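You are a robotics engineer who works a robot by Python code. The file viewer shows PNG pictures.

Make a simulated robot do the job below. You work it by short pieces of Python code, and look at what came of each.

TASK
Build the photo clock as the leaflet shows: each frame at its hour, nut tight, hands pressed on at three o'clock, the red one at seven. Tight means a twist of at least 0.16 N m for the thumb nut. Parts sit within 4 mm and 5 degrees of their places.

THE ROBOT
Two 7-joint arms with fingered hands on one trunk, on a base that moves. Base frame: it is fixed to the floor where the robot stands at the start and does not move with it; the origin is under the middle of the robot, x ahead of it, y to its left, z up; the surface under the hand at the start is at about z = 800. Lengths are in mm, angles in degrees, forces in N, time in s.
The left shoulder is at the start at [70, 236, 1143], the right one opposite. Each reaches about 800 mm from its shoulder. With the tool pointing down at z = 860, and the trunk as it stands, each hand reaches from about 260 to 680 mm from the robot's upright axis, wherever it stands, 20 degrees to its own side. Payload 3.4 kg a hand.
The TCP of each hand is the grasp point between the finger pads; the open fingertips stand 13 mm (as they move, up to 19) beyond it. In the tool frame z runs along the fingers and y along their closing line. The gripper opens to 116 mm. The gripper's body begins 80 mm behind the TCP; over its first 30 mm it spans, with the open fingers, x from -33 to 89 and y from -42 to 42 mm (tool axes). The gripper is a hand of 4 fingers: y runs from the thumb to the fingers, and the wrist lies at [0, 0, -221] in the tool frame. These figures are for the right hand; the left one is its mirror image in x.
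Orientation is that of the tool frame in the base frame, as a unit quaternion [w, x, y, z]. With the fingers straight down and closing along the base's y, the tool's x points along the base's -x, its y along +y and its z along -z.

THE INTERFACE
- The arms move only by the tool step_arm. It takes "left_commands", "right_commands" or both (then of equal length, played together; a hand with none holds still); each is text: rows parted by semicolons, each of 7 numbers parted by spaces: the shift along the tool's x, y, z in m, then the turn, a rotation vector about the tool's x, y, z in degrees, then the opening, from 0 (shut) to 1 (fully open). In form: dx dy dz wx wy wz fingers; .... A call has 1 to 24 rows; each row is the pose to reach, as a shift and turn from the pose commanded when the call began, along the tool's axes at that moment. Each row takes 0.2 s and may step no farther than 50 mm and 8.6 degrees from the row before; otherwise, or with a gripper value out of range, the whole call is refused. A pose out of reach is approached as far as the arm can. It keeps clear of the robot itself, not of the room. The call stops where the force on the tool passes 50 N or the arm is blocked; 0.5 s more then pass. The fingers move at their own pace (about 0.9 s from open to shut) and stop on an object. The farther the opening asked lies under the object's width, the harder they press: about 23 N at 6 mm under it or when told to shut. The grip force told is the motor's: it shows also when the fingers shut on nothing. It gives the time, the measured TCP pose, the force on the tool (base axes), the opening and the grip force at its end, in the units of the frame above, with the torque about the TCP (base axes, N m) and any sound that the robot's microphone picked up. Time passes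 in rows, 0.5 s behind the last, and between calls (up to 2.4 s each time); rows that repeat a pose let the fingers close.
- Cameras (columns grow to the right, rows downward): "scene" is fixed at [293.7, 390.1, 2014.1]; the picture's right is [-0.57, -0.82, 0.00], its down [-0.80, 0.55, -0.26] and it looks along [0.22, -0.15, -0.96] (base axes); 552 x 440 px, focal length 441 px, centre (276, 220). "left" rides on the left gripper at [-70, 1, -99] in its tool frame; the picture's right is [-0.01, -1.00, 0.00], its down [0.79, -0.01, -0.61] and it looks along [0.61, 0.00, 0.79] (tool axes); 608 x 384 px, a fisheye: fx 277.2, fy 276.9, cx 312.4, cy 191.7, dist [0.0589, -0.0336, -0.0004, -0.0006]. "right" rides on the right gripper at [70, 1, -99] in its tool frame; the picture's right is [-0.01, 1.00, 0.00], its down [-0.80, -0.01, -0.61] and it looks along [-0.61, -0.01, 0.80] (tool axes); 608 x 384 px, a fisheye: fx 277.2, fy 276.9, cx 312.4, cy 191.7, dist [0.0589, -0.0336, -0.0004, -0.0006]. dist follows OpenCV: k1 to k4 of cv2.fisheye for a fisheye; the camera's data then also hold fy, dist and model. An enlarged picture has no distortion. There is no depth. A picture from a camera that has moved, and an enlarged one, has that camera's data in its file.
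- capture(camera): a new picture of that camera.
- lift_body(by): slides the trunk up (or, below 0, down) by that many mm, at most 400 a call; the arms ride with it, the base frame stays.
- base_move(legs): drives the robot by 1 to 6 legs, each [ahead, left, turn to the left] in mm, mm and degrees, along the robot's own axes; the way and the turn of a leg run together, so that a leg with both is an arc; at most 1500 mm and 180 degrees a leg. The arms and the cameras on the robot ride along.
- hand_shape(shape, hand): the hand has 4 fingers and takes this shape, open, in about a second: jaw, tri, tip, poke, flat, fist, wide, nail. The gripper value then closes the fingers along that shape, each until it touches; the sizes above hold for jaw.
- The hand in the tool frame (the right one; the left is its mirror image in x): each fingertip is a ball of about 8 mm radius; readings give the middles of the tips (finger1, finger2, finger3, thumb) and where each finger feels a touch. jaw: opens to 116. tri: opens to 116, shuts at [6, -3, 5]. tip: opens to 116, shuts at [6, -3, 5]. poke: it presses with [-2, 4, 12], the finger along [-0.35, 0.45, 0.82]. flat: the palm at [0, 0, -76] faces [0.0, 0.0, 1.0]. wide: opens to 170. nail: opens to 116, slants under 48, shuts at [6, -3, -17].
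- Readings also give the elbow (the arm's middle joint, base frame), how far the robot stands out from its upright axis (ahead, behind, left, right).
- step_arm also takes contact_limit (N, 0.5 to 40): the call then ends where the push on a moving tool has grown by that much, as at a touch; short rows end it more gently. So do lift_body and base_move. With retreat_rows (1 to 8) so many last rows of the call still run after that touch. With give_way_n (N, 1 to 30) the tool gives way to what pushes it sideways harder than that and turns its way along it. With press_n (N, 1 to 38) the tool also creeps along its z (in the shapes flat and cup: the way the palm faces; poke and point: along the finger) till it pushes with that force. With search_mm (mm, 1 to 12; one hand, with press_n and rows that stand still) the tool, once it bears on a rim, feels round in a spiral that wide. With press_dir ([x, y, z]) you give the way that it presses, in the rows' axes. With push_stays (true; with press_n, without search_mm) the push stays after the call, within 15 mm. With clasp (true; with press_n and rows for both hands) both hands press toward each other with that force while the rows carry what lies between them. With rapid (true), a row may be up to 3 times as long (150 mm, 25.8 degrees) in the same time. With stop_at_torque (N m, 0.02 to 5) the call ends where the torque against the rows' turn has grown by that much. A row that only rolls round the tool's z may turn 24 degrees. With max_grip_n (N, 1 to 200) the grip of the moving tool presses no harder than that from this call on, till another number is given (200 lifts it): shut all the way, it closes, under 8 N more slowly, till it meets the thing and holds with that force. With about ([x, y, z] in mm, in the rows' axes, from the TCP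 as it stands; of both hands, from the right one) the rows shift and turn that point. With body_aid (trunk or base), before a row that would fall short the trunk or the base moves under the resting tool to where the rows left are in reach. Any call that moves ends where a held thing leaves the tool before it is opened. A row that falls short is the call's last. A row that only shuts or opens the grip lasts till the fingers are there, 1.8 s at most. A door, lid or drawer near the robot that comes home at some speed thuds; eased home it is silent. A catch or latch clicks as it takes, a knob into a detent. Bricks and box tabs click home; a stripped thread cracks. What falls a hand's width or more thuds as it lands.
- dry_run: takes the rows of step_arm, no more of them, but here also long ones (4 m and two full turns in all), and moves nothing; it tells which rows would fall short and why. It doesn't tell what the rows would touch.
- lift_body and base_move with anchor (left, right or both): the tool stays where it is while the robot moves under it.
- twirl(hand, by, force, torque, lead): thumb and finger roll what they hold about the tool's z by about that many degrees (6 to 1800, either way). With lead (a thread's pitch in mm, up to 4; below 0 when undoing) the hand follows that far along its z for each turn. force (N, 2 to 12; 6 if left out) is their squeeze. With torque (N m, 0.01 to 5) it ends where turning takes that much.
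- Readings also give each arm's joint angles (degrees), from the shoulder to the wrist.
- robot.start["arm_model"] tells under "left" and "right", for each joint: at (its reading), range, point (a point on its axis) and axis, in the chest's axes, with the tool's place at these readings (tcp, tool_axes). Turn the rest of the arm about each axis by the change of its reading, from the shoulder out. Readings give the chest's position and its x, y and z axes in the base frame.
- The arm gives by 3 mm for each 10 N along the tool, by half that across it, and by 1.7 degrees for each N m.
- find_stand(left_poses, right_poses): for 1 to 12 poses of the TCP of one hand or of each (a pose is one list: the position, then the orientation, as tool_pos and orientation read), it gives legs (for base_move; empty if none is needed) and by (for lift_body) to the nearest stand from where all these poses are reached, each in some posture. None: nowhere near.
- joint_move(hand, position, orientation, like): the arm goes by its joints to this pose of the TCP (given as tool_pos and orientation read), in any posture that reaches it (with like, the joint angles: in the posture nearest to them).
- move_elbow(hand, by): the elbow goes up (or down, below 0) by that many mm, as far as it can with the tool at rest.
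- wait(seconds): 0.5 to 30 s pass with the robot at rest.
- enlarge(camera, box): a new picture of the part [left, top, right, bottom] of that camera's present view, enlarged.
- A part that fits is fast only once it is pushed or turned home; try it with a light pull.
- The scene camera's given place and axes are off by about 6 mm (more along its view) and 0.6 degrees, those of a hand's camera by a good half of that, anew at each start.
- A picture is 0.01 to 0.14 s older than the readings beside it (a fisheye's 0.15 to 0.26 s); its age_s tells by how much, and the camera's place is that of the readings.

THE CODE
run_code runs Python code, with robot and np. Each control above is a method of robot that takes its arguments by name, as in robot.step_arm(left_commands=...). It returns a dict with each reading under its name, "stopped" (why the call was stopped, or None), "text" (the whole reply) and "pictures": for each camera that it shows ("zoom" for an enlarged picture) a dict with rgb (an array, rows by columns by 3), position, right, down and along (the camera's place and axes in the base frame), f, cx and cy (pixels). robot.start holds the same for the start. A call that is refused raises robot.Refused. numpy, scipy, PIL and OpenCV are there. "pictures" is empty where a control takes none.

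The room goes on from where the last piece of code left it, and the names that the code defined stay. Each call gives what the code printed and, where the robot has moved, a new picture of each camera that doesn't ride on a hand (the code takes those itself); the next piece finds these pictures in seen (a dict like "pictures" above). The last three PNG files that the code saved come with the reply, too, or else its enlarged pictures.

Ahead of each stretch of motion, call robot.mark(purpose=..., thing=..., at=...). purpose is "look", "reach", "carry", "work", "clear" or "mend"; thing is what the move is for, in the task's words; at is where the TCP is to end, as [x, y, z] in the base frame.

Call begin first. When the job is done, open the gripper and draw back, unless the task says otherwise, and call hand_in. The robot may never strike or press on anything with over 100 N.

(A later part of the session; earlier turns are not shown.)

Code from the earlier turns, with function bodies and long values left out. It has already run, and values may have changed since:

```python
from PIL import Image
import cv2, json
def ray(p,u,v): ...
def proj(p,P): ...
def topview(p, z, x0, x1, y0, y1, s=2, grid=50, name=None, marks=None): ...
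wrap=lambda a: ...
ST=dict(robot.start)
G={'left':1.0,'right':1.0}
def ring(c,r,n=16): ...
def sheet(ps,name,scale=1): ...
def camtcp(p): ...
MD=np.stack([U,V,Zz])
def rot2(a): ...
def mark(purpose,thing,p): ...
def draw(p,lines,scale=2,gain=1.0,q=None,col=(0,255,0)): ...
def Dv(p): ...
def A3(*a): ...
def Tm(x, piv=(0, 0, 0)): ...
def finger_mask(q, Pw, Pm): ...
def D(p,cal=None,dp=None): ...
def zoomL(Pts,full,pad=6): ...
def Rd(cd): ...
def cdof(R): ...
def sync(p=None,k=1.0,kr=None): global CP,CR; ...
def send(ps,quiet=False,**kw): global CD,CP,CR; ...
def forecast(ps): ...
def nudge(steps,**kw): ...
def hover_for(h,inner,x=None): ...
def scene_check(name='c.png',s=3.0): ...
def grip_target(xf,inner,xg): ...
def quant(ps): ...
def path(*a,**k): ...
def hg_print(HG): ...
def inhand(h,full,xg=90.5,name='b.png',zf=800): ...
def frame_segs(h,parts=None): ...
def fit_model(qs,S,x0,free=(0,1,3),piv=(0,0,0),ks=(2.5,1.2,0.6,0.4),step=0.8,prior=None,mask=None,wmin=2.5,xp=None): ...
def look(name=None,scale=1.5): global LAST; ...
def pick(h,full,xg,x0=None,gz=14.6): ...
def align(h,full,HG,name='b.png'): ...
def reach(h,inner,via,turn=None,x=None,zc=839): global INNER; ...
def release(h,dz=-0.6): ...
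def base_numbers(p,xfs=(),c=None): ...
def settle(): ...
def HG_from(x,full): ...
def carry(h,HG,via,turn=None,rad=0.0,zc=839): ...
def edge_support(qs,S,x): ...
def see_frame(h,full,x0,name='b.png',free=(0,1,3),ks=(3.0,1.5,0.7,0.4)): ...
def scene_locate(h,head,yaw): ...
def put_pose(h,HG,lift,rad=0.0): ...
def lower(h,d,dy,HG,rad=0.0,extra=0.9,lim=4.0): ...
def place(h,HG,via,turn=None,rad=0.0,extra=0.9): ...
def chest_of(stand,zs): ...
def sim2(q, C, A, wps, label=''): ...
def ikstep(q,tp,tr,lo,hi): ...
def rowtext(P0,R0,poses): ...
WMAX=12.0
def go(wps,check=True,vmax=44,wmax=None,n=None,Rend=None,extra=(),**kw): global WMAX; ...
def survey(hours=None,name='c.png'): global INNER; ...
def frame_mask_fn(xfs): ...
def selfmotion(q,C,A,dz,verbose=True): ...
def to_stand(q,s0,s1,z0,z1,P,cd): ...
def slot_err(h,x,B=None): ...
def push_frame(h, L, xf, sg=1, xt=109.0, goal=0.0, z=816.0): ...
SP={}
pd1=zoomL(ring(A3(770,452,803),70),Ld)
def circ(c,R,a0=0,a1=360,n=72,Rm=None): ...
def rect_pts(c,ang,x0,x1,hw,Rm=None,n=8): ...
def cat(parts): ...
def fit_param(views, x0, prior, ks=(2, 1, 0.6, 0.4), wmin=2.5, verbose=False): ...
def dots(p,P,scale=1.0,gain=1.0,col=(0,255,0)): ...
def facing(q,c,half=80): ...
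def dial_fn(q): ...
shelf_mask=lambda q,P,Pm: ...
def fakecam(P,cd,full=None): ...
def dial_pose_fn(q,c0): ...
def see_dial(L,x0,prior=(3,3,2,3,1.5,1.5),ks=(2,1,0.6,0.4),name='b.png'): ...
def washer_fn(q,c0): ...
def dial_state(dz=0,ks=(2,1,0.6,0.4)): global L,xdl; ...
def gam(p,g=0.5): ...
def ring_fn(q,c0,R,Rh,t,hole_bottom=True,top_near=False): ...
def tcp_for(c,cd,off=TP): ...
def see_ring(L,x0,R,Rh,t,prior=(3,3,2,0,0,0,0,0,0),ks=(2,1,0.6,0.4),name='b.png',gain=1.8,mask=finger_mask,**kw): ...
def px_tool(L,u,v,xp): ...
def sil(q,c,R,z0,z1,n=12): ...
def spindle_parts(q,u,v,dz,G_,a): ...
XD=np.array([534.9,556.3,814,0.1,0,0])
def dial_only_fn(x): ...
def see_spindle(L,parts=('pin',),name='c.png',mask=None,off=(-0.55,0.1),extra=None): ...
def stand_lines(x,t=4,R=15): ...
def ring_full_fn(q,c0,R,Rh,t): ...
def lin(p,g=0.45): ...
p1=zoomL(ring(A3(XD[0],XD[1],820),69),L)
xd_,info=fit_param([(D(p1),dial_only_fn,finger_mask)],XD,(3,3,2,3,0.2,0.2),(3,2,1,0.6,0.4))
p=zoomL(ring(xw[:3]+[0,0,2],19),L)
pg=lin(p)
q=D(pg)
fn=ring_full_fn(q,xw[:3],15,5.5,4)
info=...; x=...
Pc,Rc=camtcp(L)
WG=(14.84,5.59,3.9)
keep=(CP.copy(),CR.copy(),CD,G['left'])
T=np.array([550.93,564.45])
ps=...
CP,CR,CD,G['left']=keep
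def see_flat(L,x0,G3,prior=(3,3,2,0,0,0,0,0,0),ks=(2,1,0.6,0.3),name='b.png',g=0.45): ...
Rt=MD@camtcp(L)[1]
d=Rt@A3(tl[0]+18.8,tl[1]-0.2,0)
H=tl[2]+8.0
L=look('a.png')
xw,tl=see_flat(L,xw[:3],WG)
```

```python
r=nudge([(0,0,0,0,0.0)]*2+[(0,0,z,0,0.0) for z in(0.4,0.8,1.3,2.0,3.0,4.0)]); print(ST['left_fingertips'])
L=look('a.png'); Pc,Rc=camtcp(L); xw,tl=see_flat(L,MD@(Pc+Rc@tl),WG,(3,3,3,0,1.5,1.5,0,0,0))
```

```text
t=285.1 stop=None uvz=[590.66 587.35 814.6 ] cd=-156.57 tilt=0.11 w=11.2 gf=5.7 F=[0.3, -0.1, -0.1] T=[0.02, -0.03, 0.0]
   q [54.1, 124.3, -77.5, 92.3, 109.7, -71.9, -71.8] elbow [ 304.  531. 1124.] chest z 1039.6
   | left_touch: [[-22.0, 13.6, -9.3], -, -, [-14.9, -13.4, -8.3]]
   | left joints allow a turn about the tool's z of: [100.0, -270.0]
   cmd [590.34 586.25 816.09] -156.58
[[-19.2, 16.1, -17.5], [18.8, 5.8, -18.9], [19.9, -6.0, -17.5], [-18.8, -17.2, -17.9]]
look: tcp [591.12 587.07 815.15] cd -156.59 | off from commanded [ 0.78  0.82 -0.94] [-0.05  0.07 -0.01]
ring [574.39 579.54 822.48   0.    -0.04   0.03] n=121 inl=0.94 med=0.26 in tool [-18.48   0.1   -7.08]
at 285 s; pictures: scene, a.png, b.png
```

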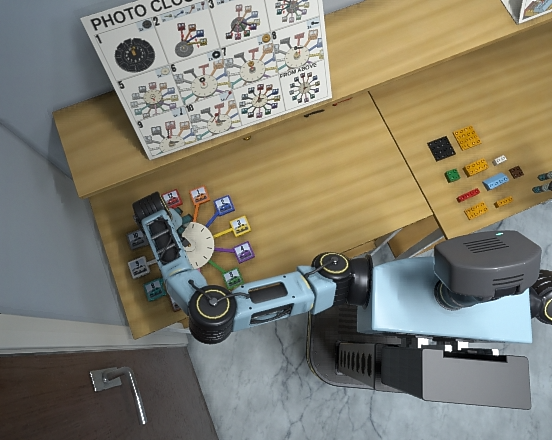

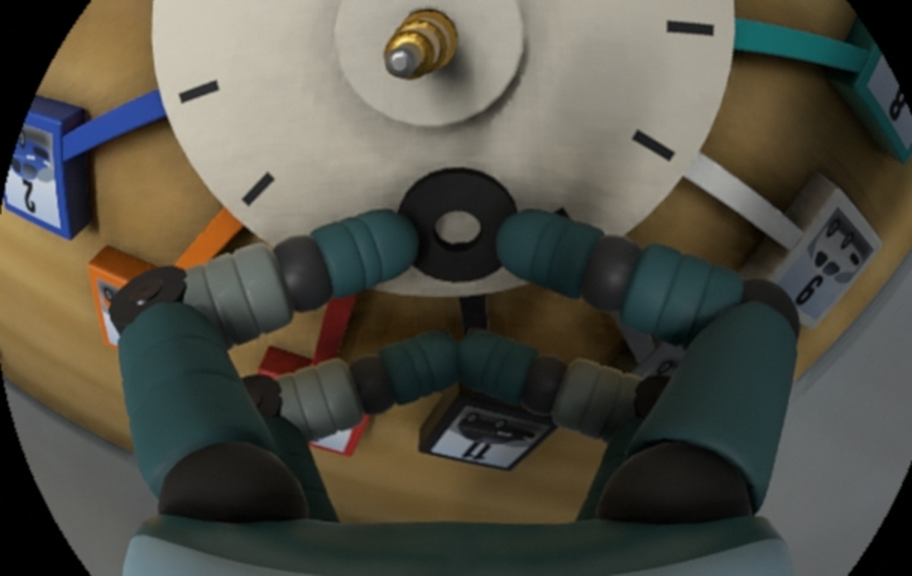

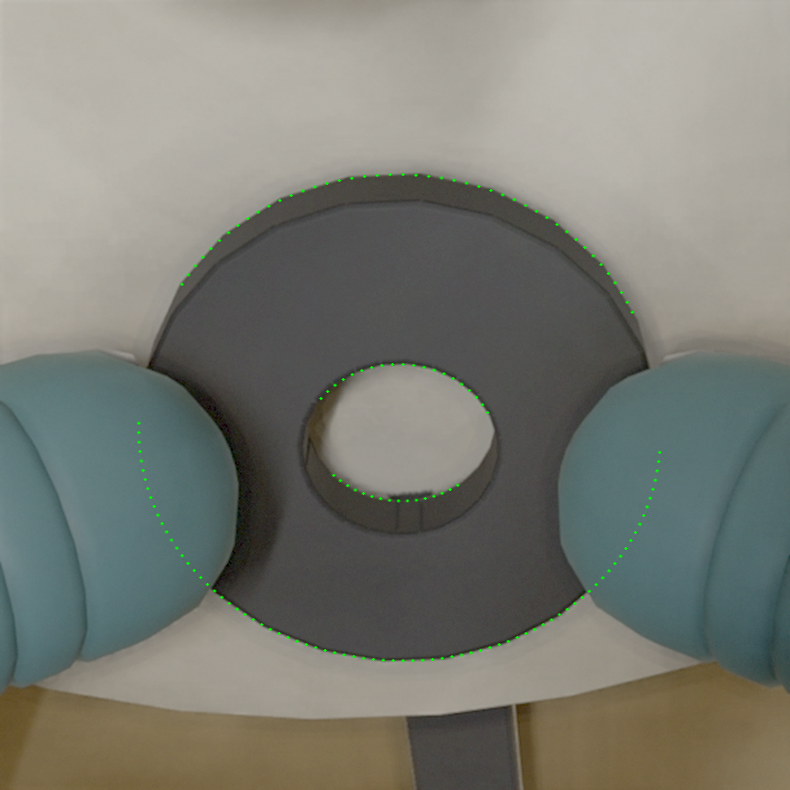

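```python
def go_down(wps,zs,vmax=36,**kw):
    ps=path(wps,vmax,WMAX,None,None); P,R,g=ps[-1]; ps+=[(A3(P[0],P[1],z),R,g) for z in zs]
    c,qs=forecast(ps)
    if c<8 or np.abs(qs[:,6]).max()>169.5: raise RuntimeError('forecast says no')
    return send(ps,**kw)
WT=tl.copy(); SPN=A3(534.2,556.3,0); sync(L,0.8,0.3); T=tcp_for(SPN,CD,WT); print(T); mark('carry','washer',(*T,821))
r=go_down([(CP[0]-4,CP[1]-2,845,CD,0),(T[0]+18,T[1]+10,865,CD,0),(*T,865.5,CD,0)],[861,854,848,846.5,846.5],vmax=26)
L=look('a.png'); Pc,Rc=camtcp(L); print(ST.get('left_touch'))
sp,xd_=see_spindle(L); xw,tl=see_flat(L,MD@(Pc+Rc@WT),WG,(3,3,1,0,1,1,0,0,0)); print('offset',(sp-xw[:3])[:2].round(2))
```

```text
[551.11775594 563.73549773]
forecast: rows 12 shelf clearance 35 at [ 584.  583. 1073.] max v 623 q7 -72..-68 end q [ 56. 135. -76. 105. 110. -74. -68.] elbow [ 257.  527. 1141.] err 0.0
t=287.6 stop=None uvz=[550.63 563.39 847.5 ] cd=-156.57 tilt=0.11 w=11.0 gf=6.0 F=[-0.5, 0.3, -0.8] T=[-0.01, -0.02, -0.03]
   q [56.1, 134.7, -75.7, 104.8, 110.4, -74.1, -68.7] elbow [ 257.  525. 1140.] chest z 1039.6
   | left_touch: [[-18.0, 14.0, -8.8], -, -, [-18.2, -13.0, -8.4]]
   | left joints allow a turn about the tool's z of: [100.0, -270.0]
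   cmd [551.12 563.74 846.5 ] -156.58
look: tcp [550.52 563.21 846.88] cd -156.55 | off from commanded [-0.59 -0.52  0.38] [-0.1   0.04  0.03]
[[-18.0, 14.0, -8.8], None, None, [-18.2, -13.0, -8.4]]
dial [534.53 556.63 810.96   0.21  -0.04  -0.04] n=283 inl=0.95 med=0.37
spindle [533.92 557.18] dz -3.04 n=48 inl=0.88 med=0.20 from dial [-0.61  0.55]
ring [533.5  555.7  853.57   0.    -0.51   0.02] n=115 inl=0.97 med=0.25 in tool [-18.54   0.08  -6.94]
offset [0.41 1.48]
at 288 s; pictures: scene, a.png, c.png, b.png
```

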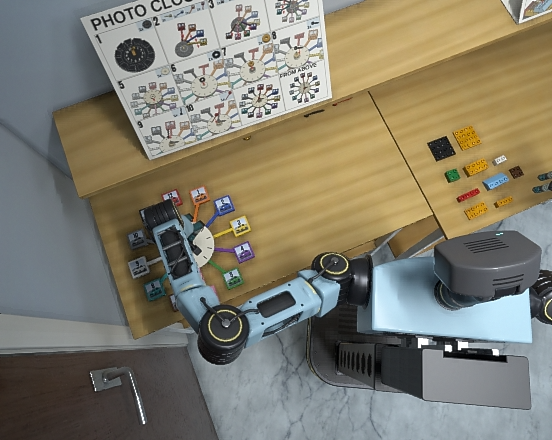

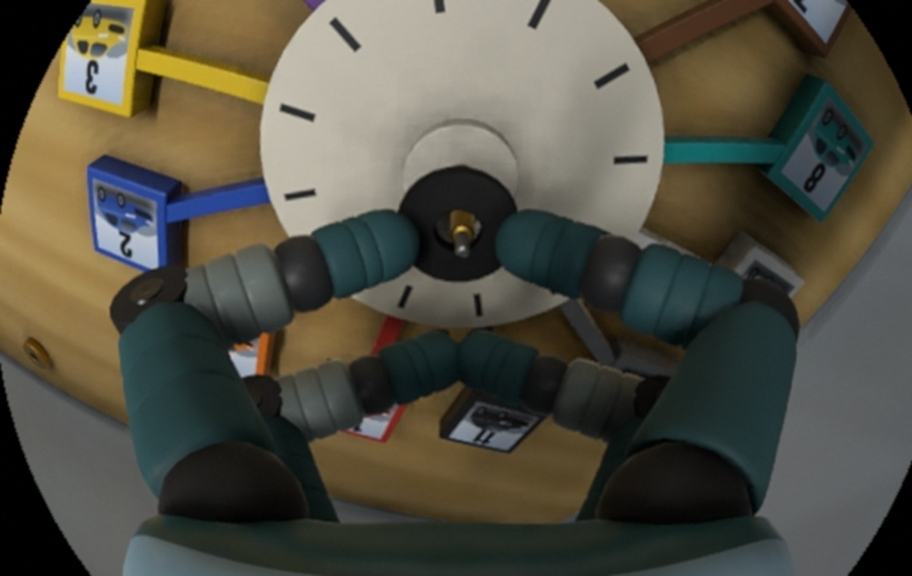

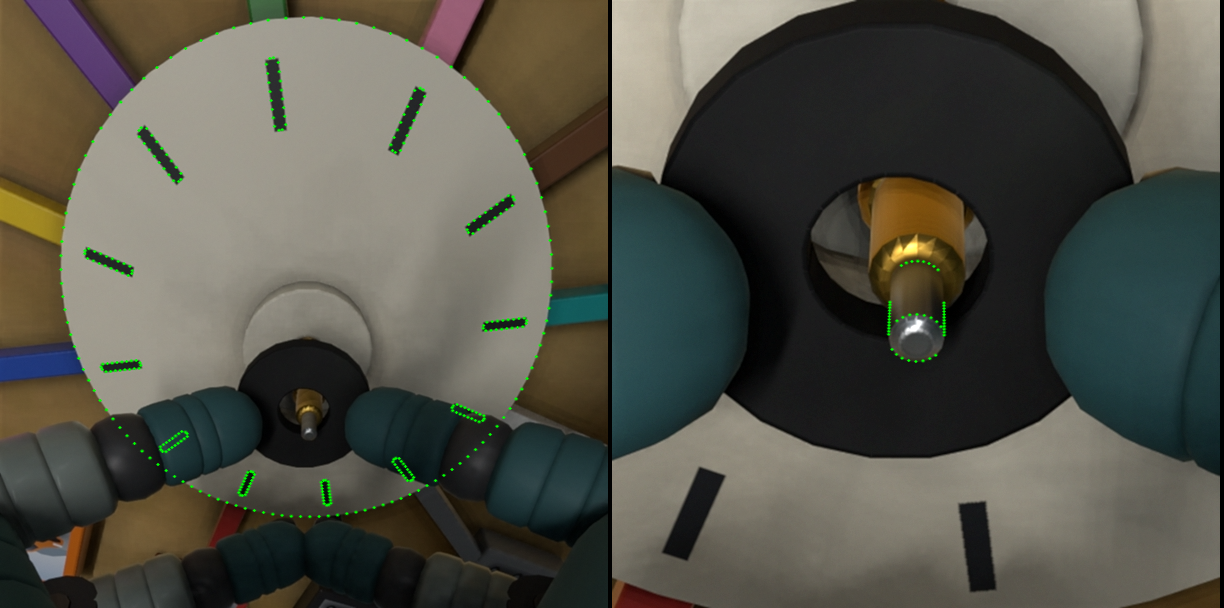

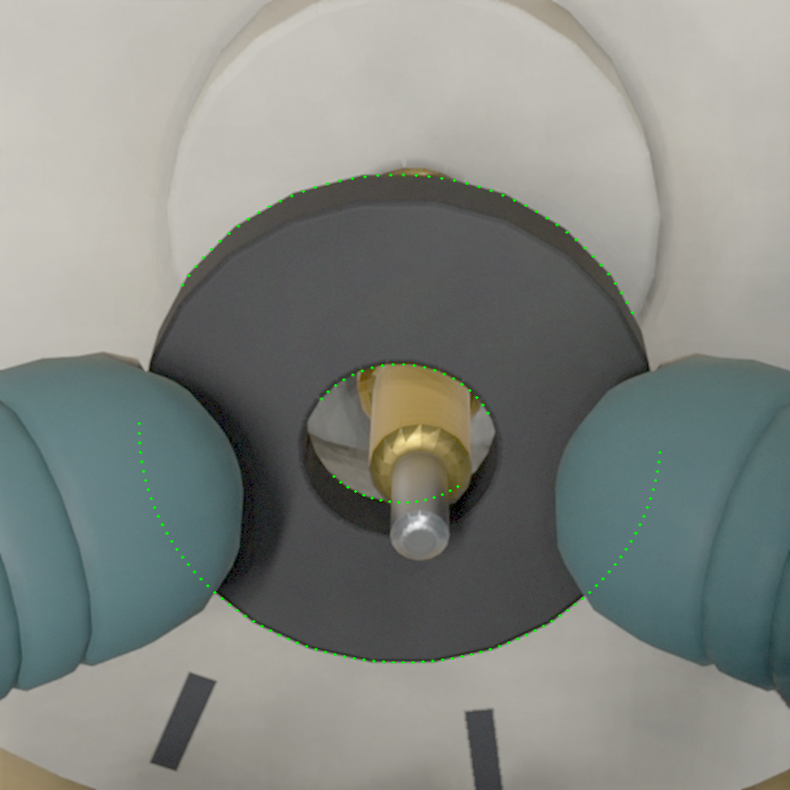

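```python
settle(); L=look('a.png'); Pc,Rc=camtcp(L)
sp,xd_=see_spindle(L); xw,tl=see_flat(L,MD@(Pc+Rc@WT),WG,(3,3,1,0,1,1,0,0,0)); d=(sp-xw[:3]); H=xw[2]-(xd_[2]+13.7); print('offset',d[:2].round(2),'H',H)
assert np.abs(d[:2]).max()<2.5
r=nudge([(d[0],d[1],-z,0) for z in(0.5,3,7,10.5,13,16,20,H-2,H-0.5,H)],contact_limit=2.5)
L=look('a.png'); Pc,Rc=camtcp(L); sp,xd_=see_spindle(L,('s2','s3','pin')); xw,tl=see_flat(L,MD@(Pc+Rc@WT),WG,(3,3,1,0,1,1,0,0,0)); print('offset',(sp-xw[:3])[:2].round(2),'above boss',xw[2]-(xd_[2]+13.7))
```

```text
look: tcp [550.27 563.49 846.38] cd -156.54 | off from commanded [-0.85 -0.25 -0.12] [-0.08 -0.01  0.03]
dial [534.18 556.86 813.01   0.23  -0.01  -0.07] n=286 inl=0.95 med=0.35
spindle [533.6  557.39] dz -0.99 n=48 inl=0.88 med=0.32 from dial [-0.58  0.54]
ring [533.25 555.97 853.08   0.    -0.46   0.04] n=113 inl=0.98 med=0.30 in tool [-18.54   0.08  -6.95]
offset [0.35 1.42] H 26.3779646067444
t=290.4 stop=None uvz=[551.02 565.   820.8 ] cd=-156.57 tilt=0.11 w=11.0 gf=6.4 F=[0.0, 0.2, 0.5] T=[0.01, 0.0, 0.03]
   q [56.3, 133.1, -79.7, 104.7, 108.9, -70.3, -68.5] elbow [ 263.  528. 1135.] chest z 1039.6
   | left_touch: [[-18.2, 13.8, -8.3], -, -, [-17.3, -14.5, -9.3]]
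   | left joints allow a turn about the tool's z of: [100.0, -270.0]
   cmd [551.47 565.16 820.12] -156.58
look: tcp [552.26 565.77 820.38] cd -156.55 | off from commanded [0.79 0.61 0.26] [-0.05  0.06  0.02]
dial [536.45 557.85 811.5    0.16   0.01   0.04] n=221 inl=0.94 med=0.31
spindle [535.9  558.34] dz -2.5 n=144 inl=0.64 med=1.09 from dial [-0.56  0.49]
ring [535.79 558.63 827.24   0.    -0.35  -0.  ] n=97 inl=0.99 med=0.30 in tool [-18.58   0.08  -7.02]
offset [ 0.11 -0.3 ] above boss 2.045093428731093
at 290 s; pictures: scene, a.png, c.png, b.png
```

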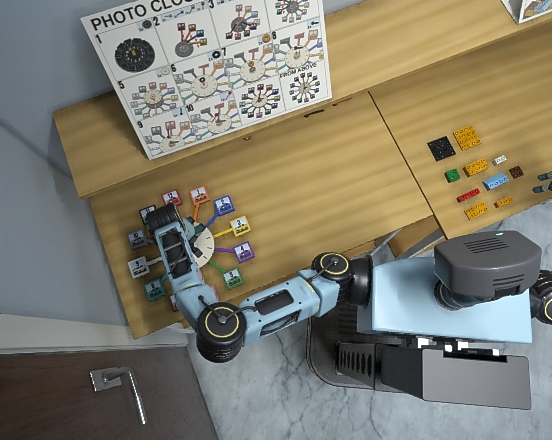

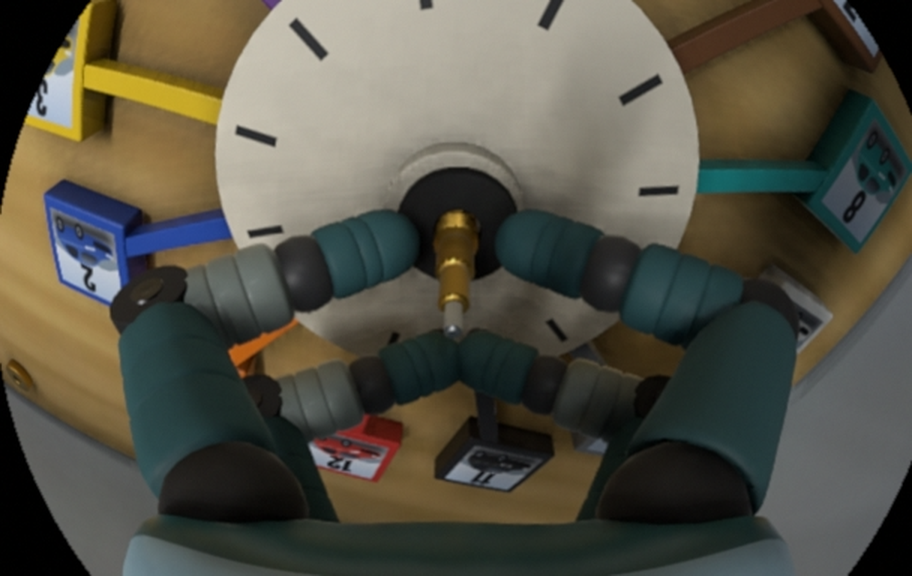

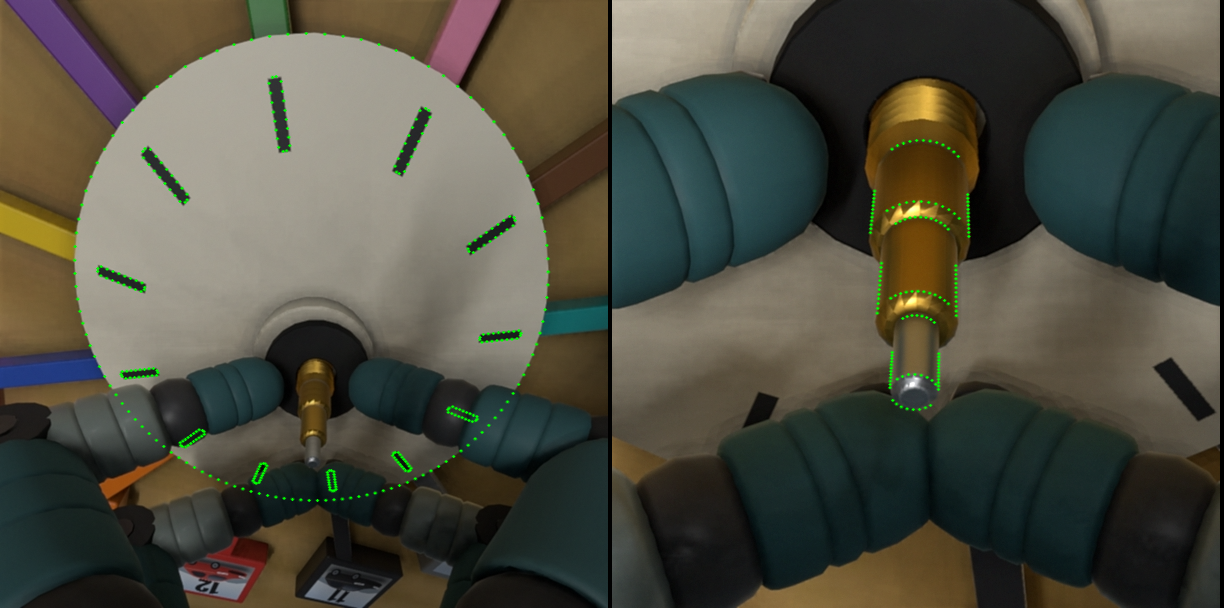

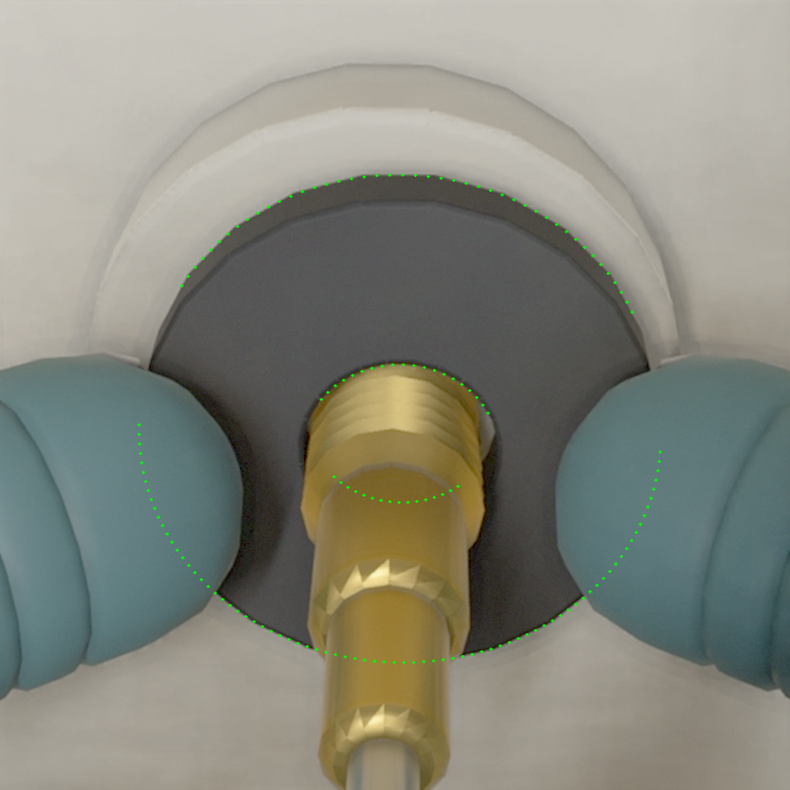

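```python
a=topview(D(pd1),800,780,900,380,520,5,20); b=topview(D(SP['hour2']),800,760,880,110,230,5,20); sheet([a,b],'a.png')
def poly_pts(c,R,yaw,n,ks,Rm=None,m=6):
    # sides of a regular n-gon with circumradius R; side k has its normal at yaw+360k/n
    P=[];T=[]; ri=R*np.cos(np.pi/n); h=R*np.sin(np.pi/n)
    for k in ks:
        Rr=rot2(yaw+360*k/n); Rr=Rr if Rm is None else Rm@Rr
        for s in np.linspace(-h+0.7,h-0.7,m): P.append(Rr@A3(ri,s,0)); T.append(Rr[:,1])
    return np.array(P)+c,np.array(T)
NG=[15.0,5.3,8.0]
def nut_fn(q,x0,hole=True):
    a=np.degrees(np.arctan2(q['position'][1]-x0[1],q['position'][0]-x0[0])); nearK=[k for k in range(12) if abs(wrap(x0[3]+30*k-a))<62]
    def fn(x):
        Rm,tt=Tm(x[:6]); Rn=Rm@rot2(-x[3]); c=lambda z:Rm@A3(0,0,z)+tt; R=NG[0]+x[6]; T=NG[2]+x[8]
        farK=[k for k in range(12) if abs(wrap(x0[3]+30*k-a))>85]
        parts=[poly_pts(c(T),R,x[3],12,farK,Rn),poly_pts(c(0),R,x[3],12,nearK,Rn),poly_pts(c(T),R-0.25,x[3],12,nearK,Rn,3)]
        if hole: parts.append(circ(c(T),NG[1]+x[7],a-70,a+70,20,Rn))
        return cat(parts)
    return fn
p=SP['nut4']; x0=np.array([790.5,285.7,800,-3.5,0,0,0,0,0]); fn=nut_fn(D(p),x0); xn,info=fit_param([(D(p),fn,None)],x0,(3,3,0,6,0,0,1,1,1),(2.5,1.2,0.6,0.4)); print(xn.round(2),info)
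sheet([dots(p,fn(xn)[0],1,1.5),gam(p,0.6)],'b.png')
```

```text
[790.78 284.77 800.    -3.72   0.     0.     0.24  -0.16   0.1 ] n=107 inl=0.86 med=0.38
at 290 s; pictures: a.png, b.png
```

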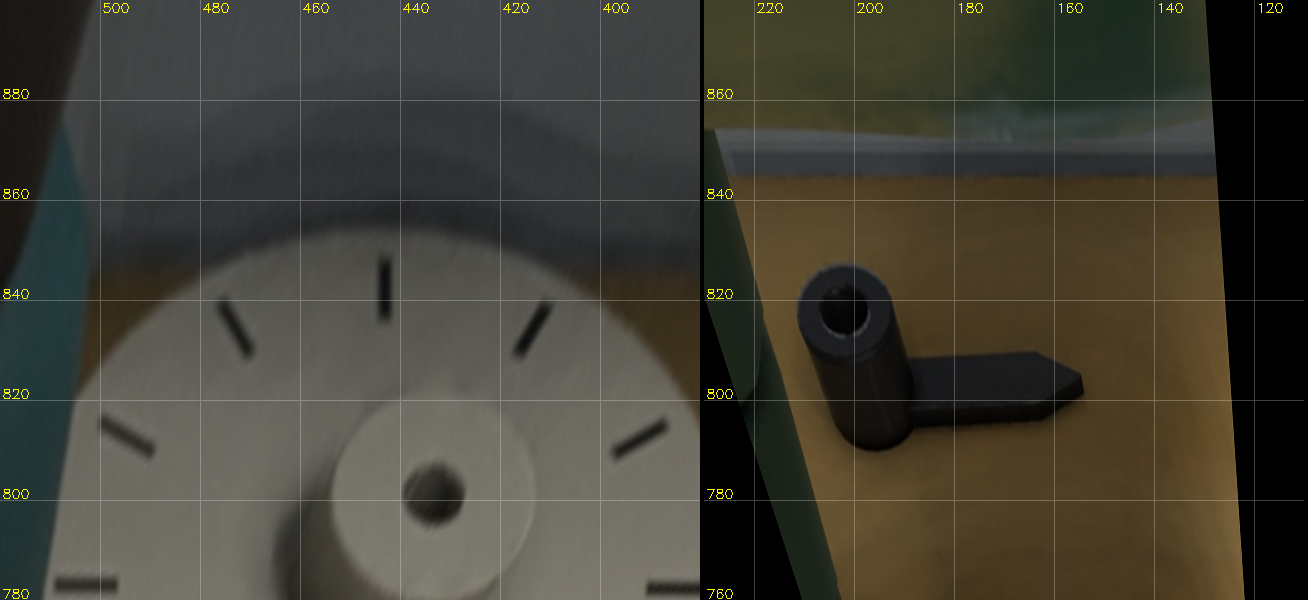

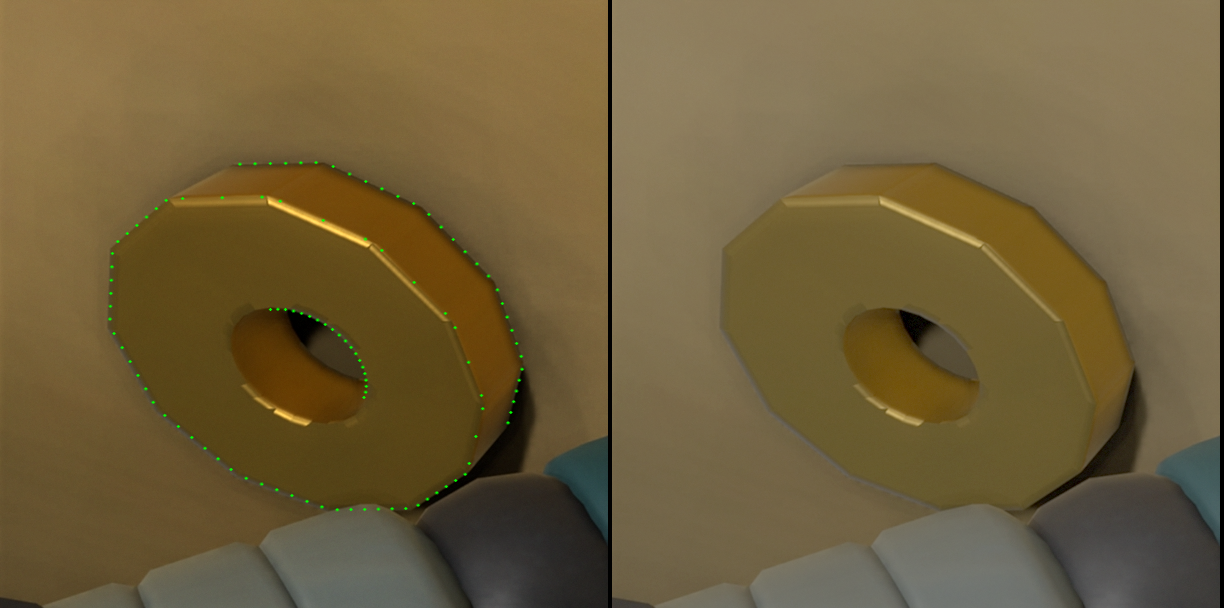

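```python
TP2=A3(19.0,0.0,0); NG=[15.1,5.2,8.05]
mark('clear','washer',(CP[0]+30,CP[1]+13,836))
r=nudge([(0,0,-0.3,0,0.0),(0,0,0.3,0,0.30)],quiet=True); print(ST['left_gripper_width'],ST['left_contact_force'])
L=look(); Pc,Rc=camtcp(L); sp,xd_=see_spindle(L,('s2','s3','pin'),name=None); xw,tl=see_flat(L,np.r_[sp[:2],xd_[2]+13.7],WG,(3,3,2,0,1,1,0,0,0),name='c.png'); print('washer off axis',(sp-xw[:3])[:2].round(2),'above boss',xw[2]-(xd_[2]+13.7))
sync(None,0.7,0.3)
Tn=tcp_for(xn,-183.7,TP2); mark('reach','thumb nut',(*Tn,797)); ex=Rd(CD)[:,0]
r=go([(CP[0]+ex[0]*4,CP[1]+ex[1]*4,830,CD,0.3),(CP[0]+ex[0]*40,CP[1]+ex[1]*40,836,CD,0.3),(665,480,836,-167,0.3),(Tn[0]-6,Tn[1]+10,823,-183,0.3),(*Tn,809,-183.7,0.3)])
settle(); L=look('a.png')
def see_nut(L,x0,prior=(3,3,2,6,0,0,0,0,0),ks=(2,1,0.6,0.35),name='b.png',hole=True):
    x0=np.r_[x0,np.zeros(9-len(x0))]; p=zoomL(ring(A3(*x0[:3])+[0,0,4],21),L); fn=nut_fn(D(p),x0,hole)
    x,info=fit_param([(D(p),fn,finger_mask)],x0,prior,ks); Pc,Rc=camtcp(L); tl=(MD@Rc).T@(x[:3]-MD@Pc); print('nut',x.round(2),info,'in tool',tl.round(2),'yaw to hand',round((x[3]-cdof(MD@Rc)+15)%30-15,1))
    if name: Image.fromarray(dots(p,fn(x)[0],1.3,1.5)).save(name)
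    return x,tl
xn,tl=see_nut(L,xn[:4],(3,3,0.5,6,0,0,1,1,1)); print(ST['left_fingertips'])
SP['hour3']=zoomL(ring(A3(800,180,803),32),L); Lnut=L
```

```text
34.6 [0.0, 0.0, -0.7]
look: tcp [552.39 565.81 820.4 ] cd -156.55 | off from commanded [ 0.92  0.65 -0.02] [-0.03  0.01  0.03]
dial [536.66 557.72 813.18   0.2   -0.01   0.02] n=246 inl=0.95 med=0.38
spindle [536.09 558.2 ] dz -0.82 n=144 inl=0.46 med=1.52 from dial [-0.57  0.49]
ring [536.   558.66 826.97   0.     0.22  -0.16] n=136 inl=0.98 med=0.30 in tool [-18.52   0.13  -6.73]
washer off axis [ 0.09 -0.45] above boss 0.09640903616298147
forecast: rows 13 shelf clearance 23 at [ 621.  475. 1063.] max v 611 q7 -70..-58 end q [  59.   65.  -48.   76.   74. -100.  -61.] elbow [504. 424. 986.] err 0.0
t=294.5 stop=None uvz=[772.29 283.97 807.7 ] cd=176.44 tilt=0.23 w=34.9 gf=0.0 F=[-0.7, -0.4, 0.2] T=[-0.01, -0.02, -0.01]
   q [58.0, 64.7, -46.3, 76.3, 73.5, -100.2, -60.9] elbow [505. 426. 980.] chest z 1039.6
   | left joints allow a turn about the tool's z of: [110.0, -240.0]
   cmd [771.82 285.99 809.  ] -183.7
look: tcp [772.78 285.22 808.18] cd 176.43 | off from commanded [ 0.96 -0.77 -0.82] [ 0.1  -0.02  0.13]
nut [792.56 285.27 800.06  -3.45   0.     0.     0.09   0.28   0.68] n=107 inl=0.90 med=0.16 in tool [19.57 -0.77  8.57] yaw to hand 0.1
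[[-18.9, 25.1, -17.1], [18.8, 24.3, -17.5], [19.2, -25.5, -17.3], [-19.7, -24.5, -17.0]]
at 295 s; pictures: scene, c.png, a.png, b.png
```

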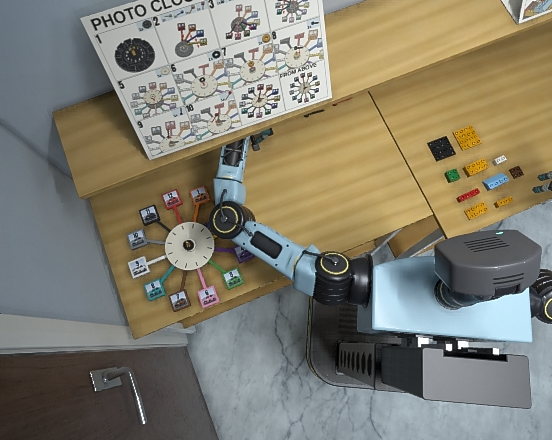

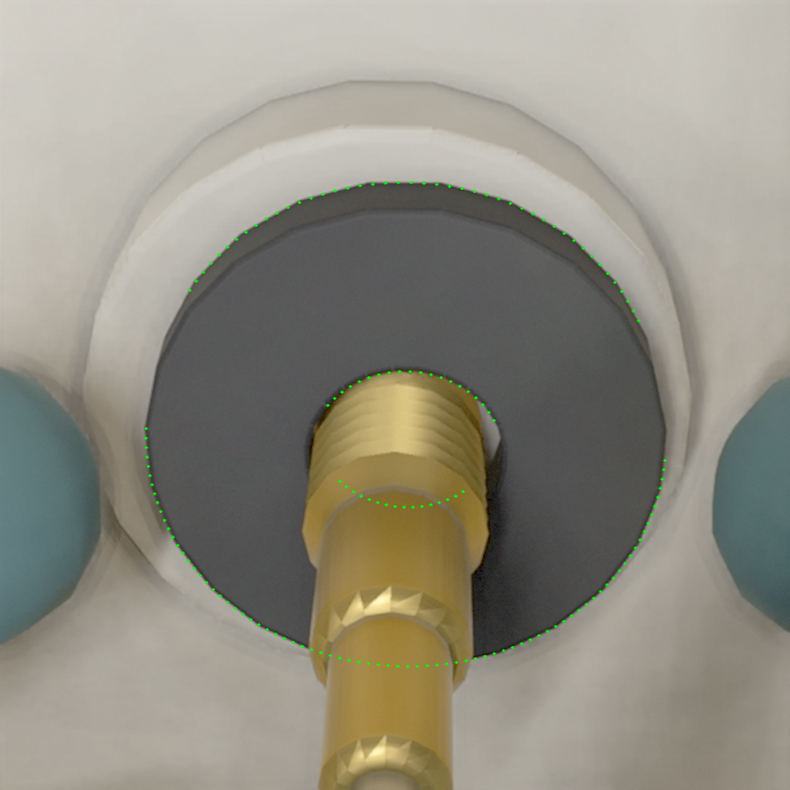

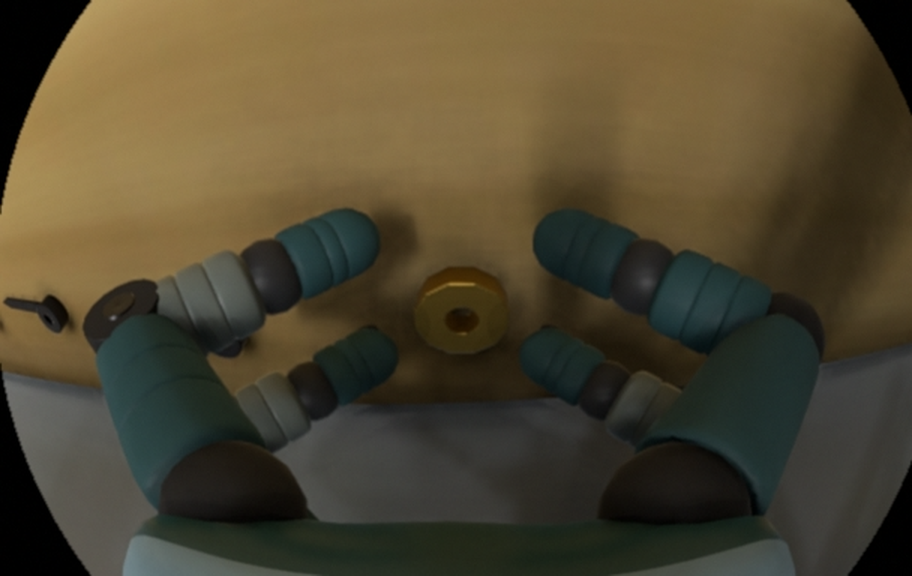

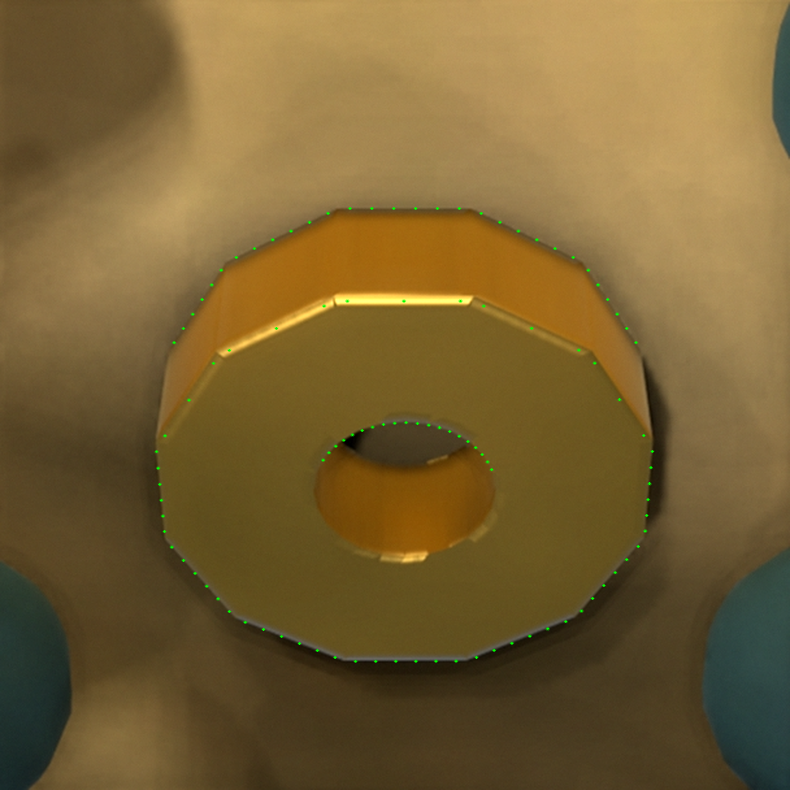

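```python
NG=[15.15,5.45,8.75]; xn,tl=see_nut(L,xn[:4],name=None)
sync(L,1.0,0.3); Rt=MD@camtcp(L)[1]; d=Rt@A3(tl[0]-19.1,tl[1],0); H=0.5*(tl[2]+8.2)+2.4
r=nudge([(d[0],d[1],-z,0) for z in(3.5,8,H-0.5,H)],quiet=True)
r=nudge([(0,0,0,0,0.0)]*4,max_grip_n=9); print(ST['left_fingertips'])
L=look('a.png'); xn,tl=see_nut(L,xn[:4])
```

```text
nut [792.38 285.3  800.25  -3.37   0.     0.     0.     0.     0.  ] n=107 inl=0.89 med=0.23 in tool [19.4  -0.79  8.38] yaw to hand 0.2
t=298.2 stop=None uvz=[772.22 286.3  798.2 ] cd=176.55 tilt=0.23 w=3.7 gf=9.1 F=[-1.2, 0.3, 1.9] T=[-0.01, -0.05, 0.04]
   q [56.7, 64.8, -46.5, 76.1, 73.4, -98.6, -61.1] elbow [500. 425. 981.] chest z 1039.6
   | left_mean force: [0.09, 0.18, 1.19]
   | left_touch: [-, [15.3, 15.0, -10.3], [22.2, -14.4, -9.3], -]
   | left joints allow a turn about the tool's z of: [110.0, -240.0]
   cmd [773.13 285.99 797.49] -183.66
[[-18.7, 6.9, -18.5], [19.3, 17.7, -18.7], [20.2, -16.2, -17.7], [-18.8, -4.4, -18.0]]
look: tcp [772.05 286.94 797.65] cd 176.47 | off from commanded [-1.07  0.95  0.16] [ 0.15 -0.07  0.13]
nut [791.62 285.63 798.72  -4.11   0.     0.     0.     0.     0.  ] n=80 inl=0.78 med=0.39 in tool [19.7   0.35 -1.27] yaw to hand -0.5
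at 298 s; pictures: scene, a.png, b.png
```

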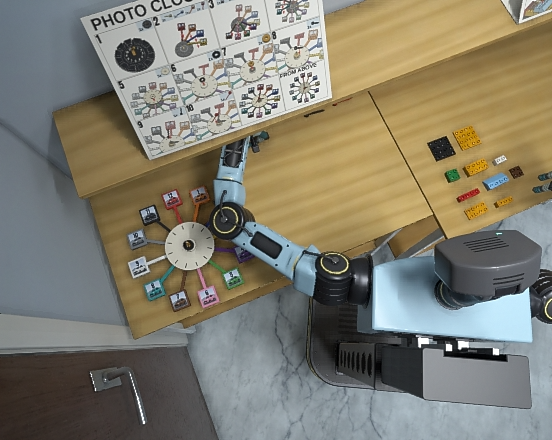

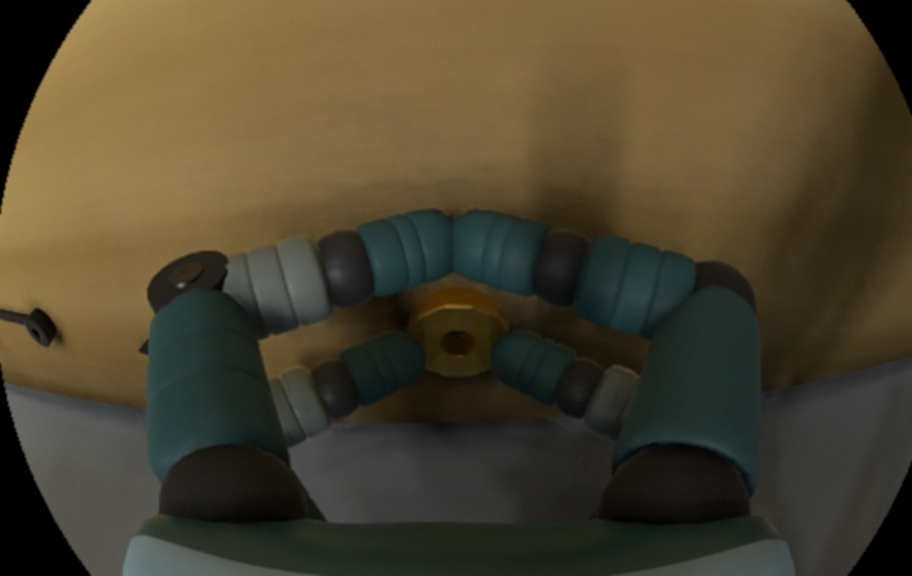

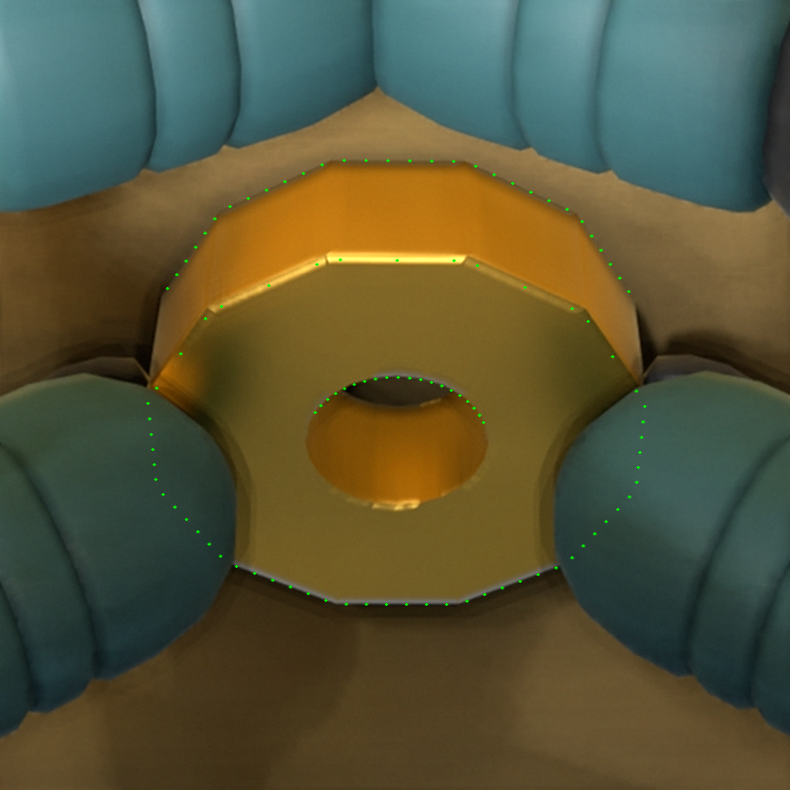

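```python
p=zoomL(ring(A3(*xn[:3])+[0,0,4],21),L); Pc,Rc=camtcp(L); Rt=MD@Rc; Pt=MD@Pc
def z_tool(p,u,v,axis,val):
    o,d=ray(D(p),u,v); o=Rt.T@(o-Pt); d=Rt.T@d; return (o+d*(val-o[axis])/d[axis]).round(2)
pz=zoomL([Pt+Rt@A3(a,b,c) for a in(11,24) for b in(9,22) for c in(-14,-6)],L,pad=2); pz2=zoomL([Pt+Rt@A3(a,-b,c) for a in(11,24) for b in(9,22) for c in(-14,-6)],L,pad=2)
ims=[]
for pp,sg in((pz,1),(pz2,-1)):
    im=draw(lin(pp,0.6),[],1,1,q=D(pp))
    for z in(-12,-11,-10,-9,-8):
        a=proj(D(pp),Pt+Rt@A3(14.8,sg*14.7+0.35,z)); cv2.circle(im,(int(a[0]),int(a[1])),2,(0,255,0),-1); cv2.putText(im,str(z),(int(a[0])+6,int(a[1])),0,0.4,(0,255,0),1)
    ims.append(im)
sheet(ims,'a.png')
```

```text
at 298 s; pictures: a.png
```

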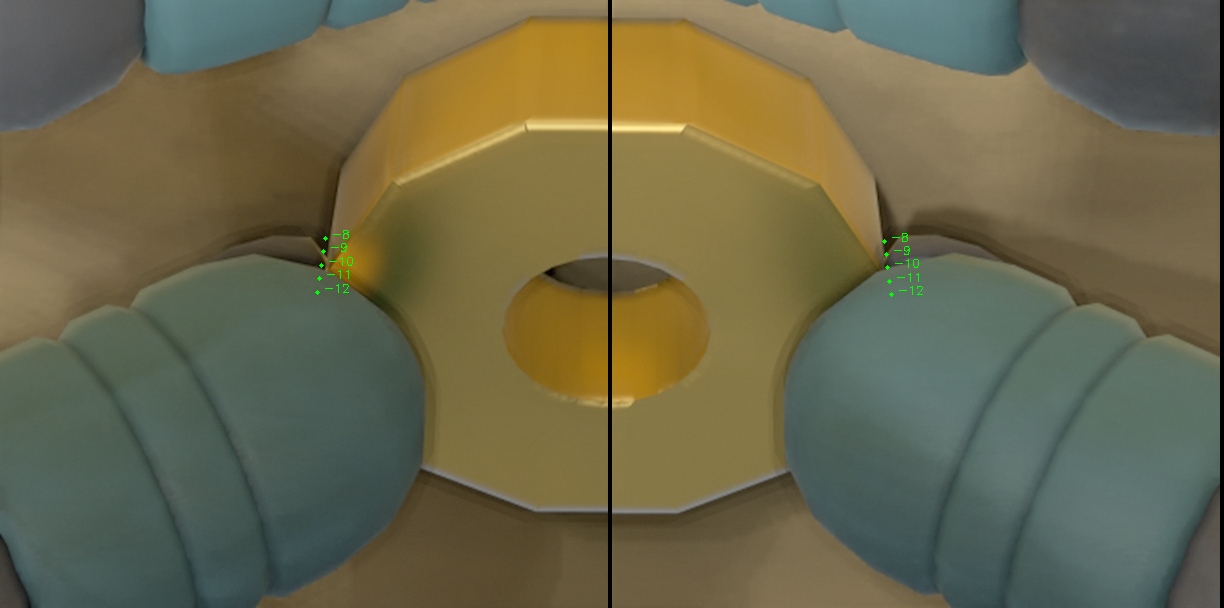

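```python
r=nudge([(0,0,0,0,0.0)]*4,press_n=6,max_grip_n=3); print(ST['left_fingertips'])
L=look('a.png'); xn,tl=see_nut(L,xn[:4])
```

```text
t=299.4 stop=None uvz=[772.24 286.21 798.  ] cd=176.44 tilt=0.34 w=4.1 gf=3.3 F=[0.1, 1.9, 5.4] T=[-0.02, -0.12, 0.05]
   q [56.5, 64.9, -46.4, 76.2, 73.4, -98.4, -61.1] elbow [500. 425. 981.] chest z 1040.3
   | left_mean force: [0.51, 0.28, 4.8]
   | left_touch: [-, [17.3, 14.4, -9.8], [22.0, -14.1, -10.4], -]
   | left joints allow a turn about the tool's z of: [110.0, -240.0]
   cmd [773.13 285.99 798.  ] -183.66
[[-18.6, 6.9, -17.8], [19.3, 17.7, -18.7], [20.2, -16.2, -17.7], [-18.7, -5.3, -17.7]]
look: tcp [771.89 285.94 797.63] cd 176.43 | off from commanded [-1.23 -0.05 -0.37] [ 0.04 -0.28  0.09]
nut [791.4  284.26 798.93  -3.96   0.     0.     0.     0.     0.  ] n=80 inl=0.79 med=0.31 in tool [19.72  0.33 -1.38] yaw to hand -0.4
at 299 s; pictures: scene, a.png, b.png
```

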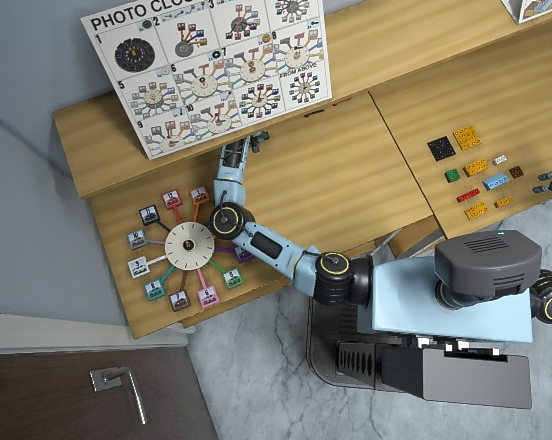

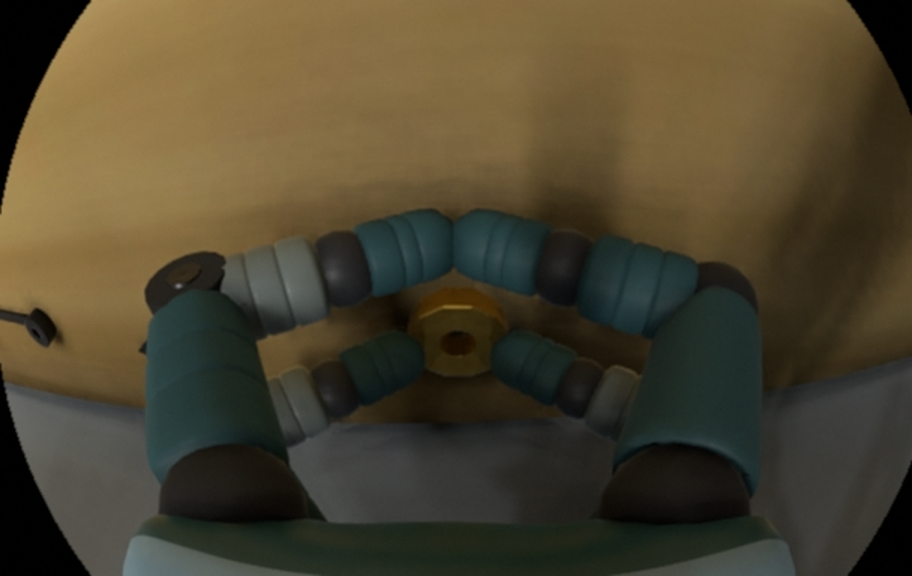

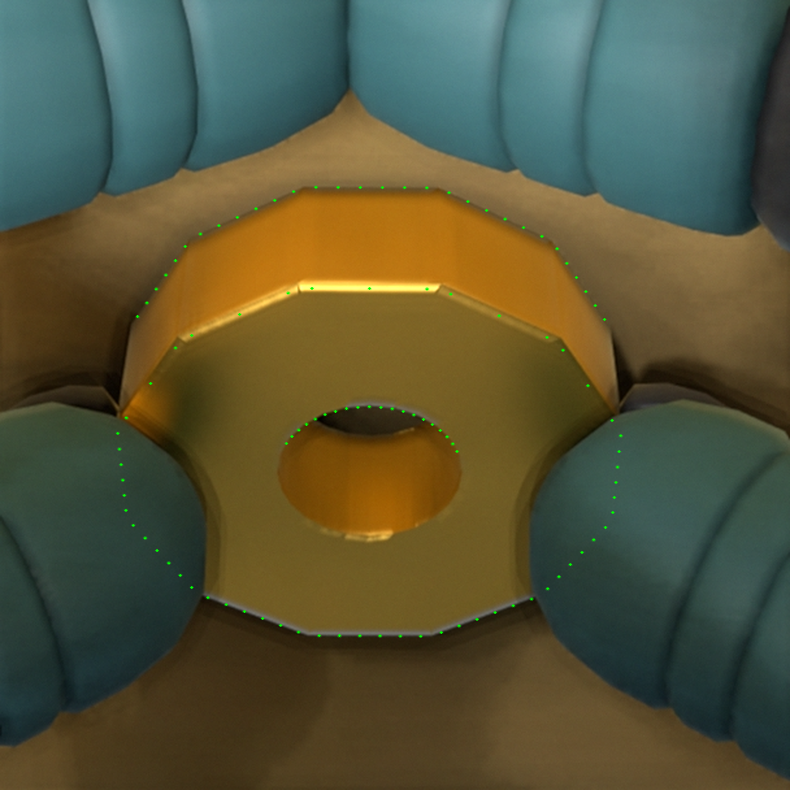

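```python
CP[2]=796.3; mark('carry','thumb nut',(517,549,838))
r=nudge([(0,0,z,0,0.0) for z in(0,0.5,1.0,1.6,2.3,3.2,5,8,11,12,12)],max_grip_n=8); print(ST['left_fingertips'])
L=look('a.png'); Pc,Rc=camtcp(L); xn,tl=see_nut(L,np.r_[MD@(Pc+Rc@tl),xn[3]],(3,3,3,6,2,2,0,0,0))
```

```text
t=301.8 stop=None uvz=[772.34 285.72 807.7 ] cd=176.44 tilt=0.11 w=3.1 gf=7.6 F=[0.1, 0.0, -0.1] T=[-0.03, 0.0, 0.0]
   q [57.7, 64.7, -46.1, 76.1, 73.4, -100.1, -61.1] elbow [502. 425. 984.] chest z 1040.2
   | left_touch: [-, [15.9, 15.1, -9.0], [23.8, -13.6, -8.9], -]
   | left joints allow a turn about the tool's z of: [110.0, -240.0]
   cmd [773.13 285.99 808.3 ] -183.66
[[-18.6, 6.9, -17.8], [19.3, 17.7, -18.7], [20.2, -16.2, -17.7], [-18.6, -5.3, -17.4]]
look: tcp [772.51 285.63 807.76] cd 176.46 | off from commanded [-0.61 -0.36 -0.54] [ 0.14 -0.01  0.12]
nut [792.01 284.07 809.17  -4.19   0.02  -0.15   0.     0.     0.  ] n=80 inl=0.85 med=0.13 in tool [19.48  0.32 -1.37] yaw to hand -0.7
at 302 s; pictures: scene, a.png, b.png
```

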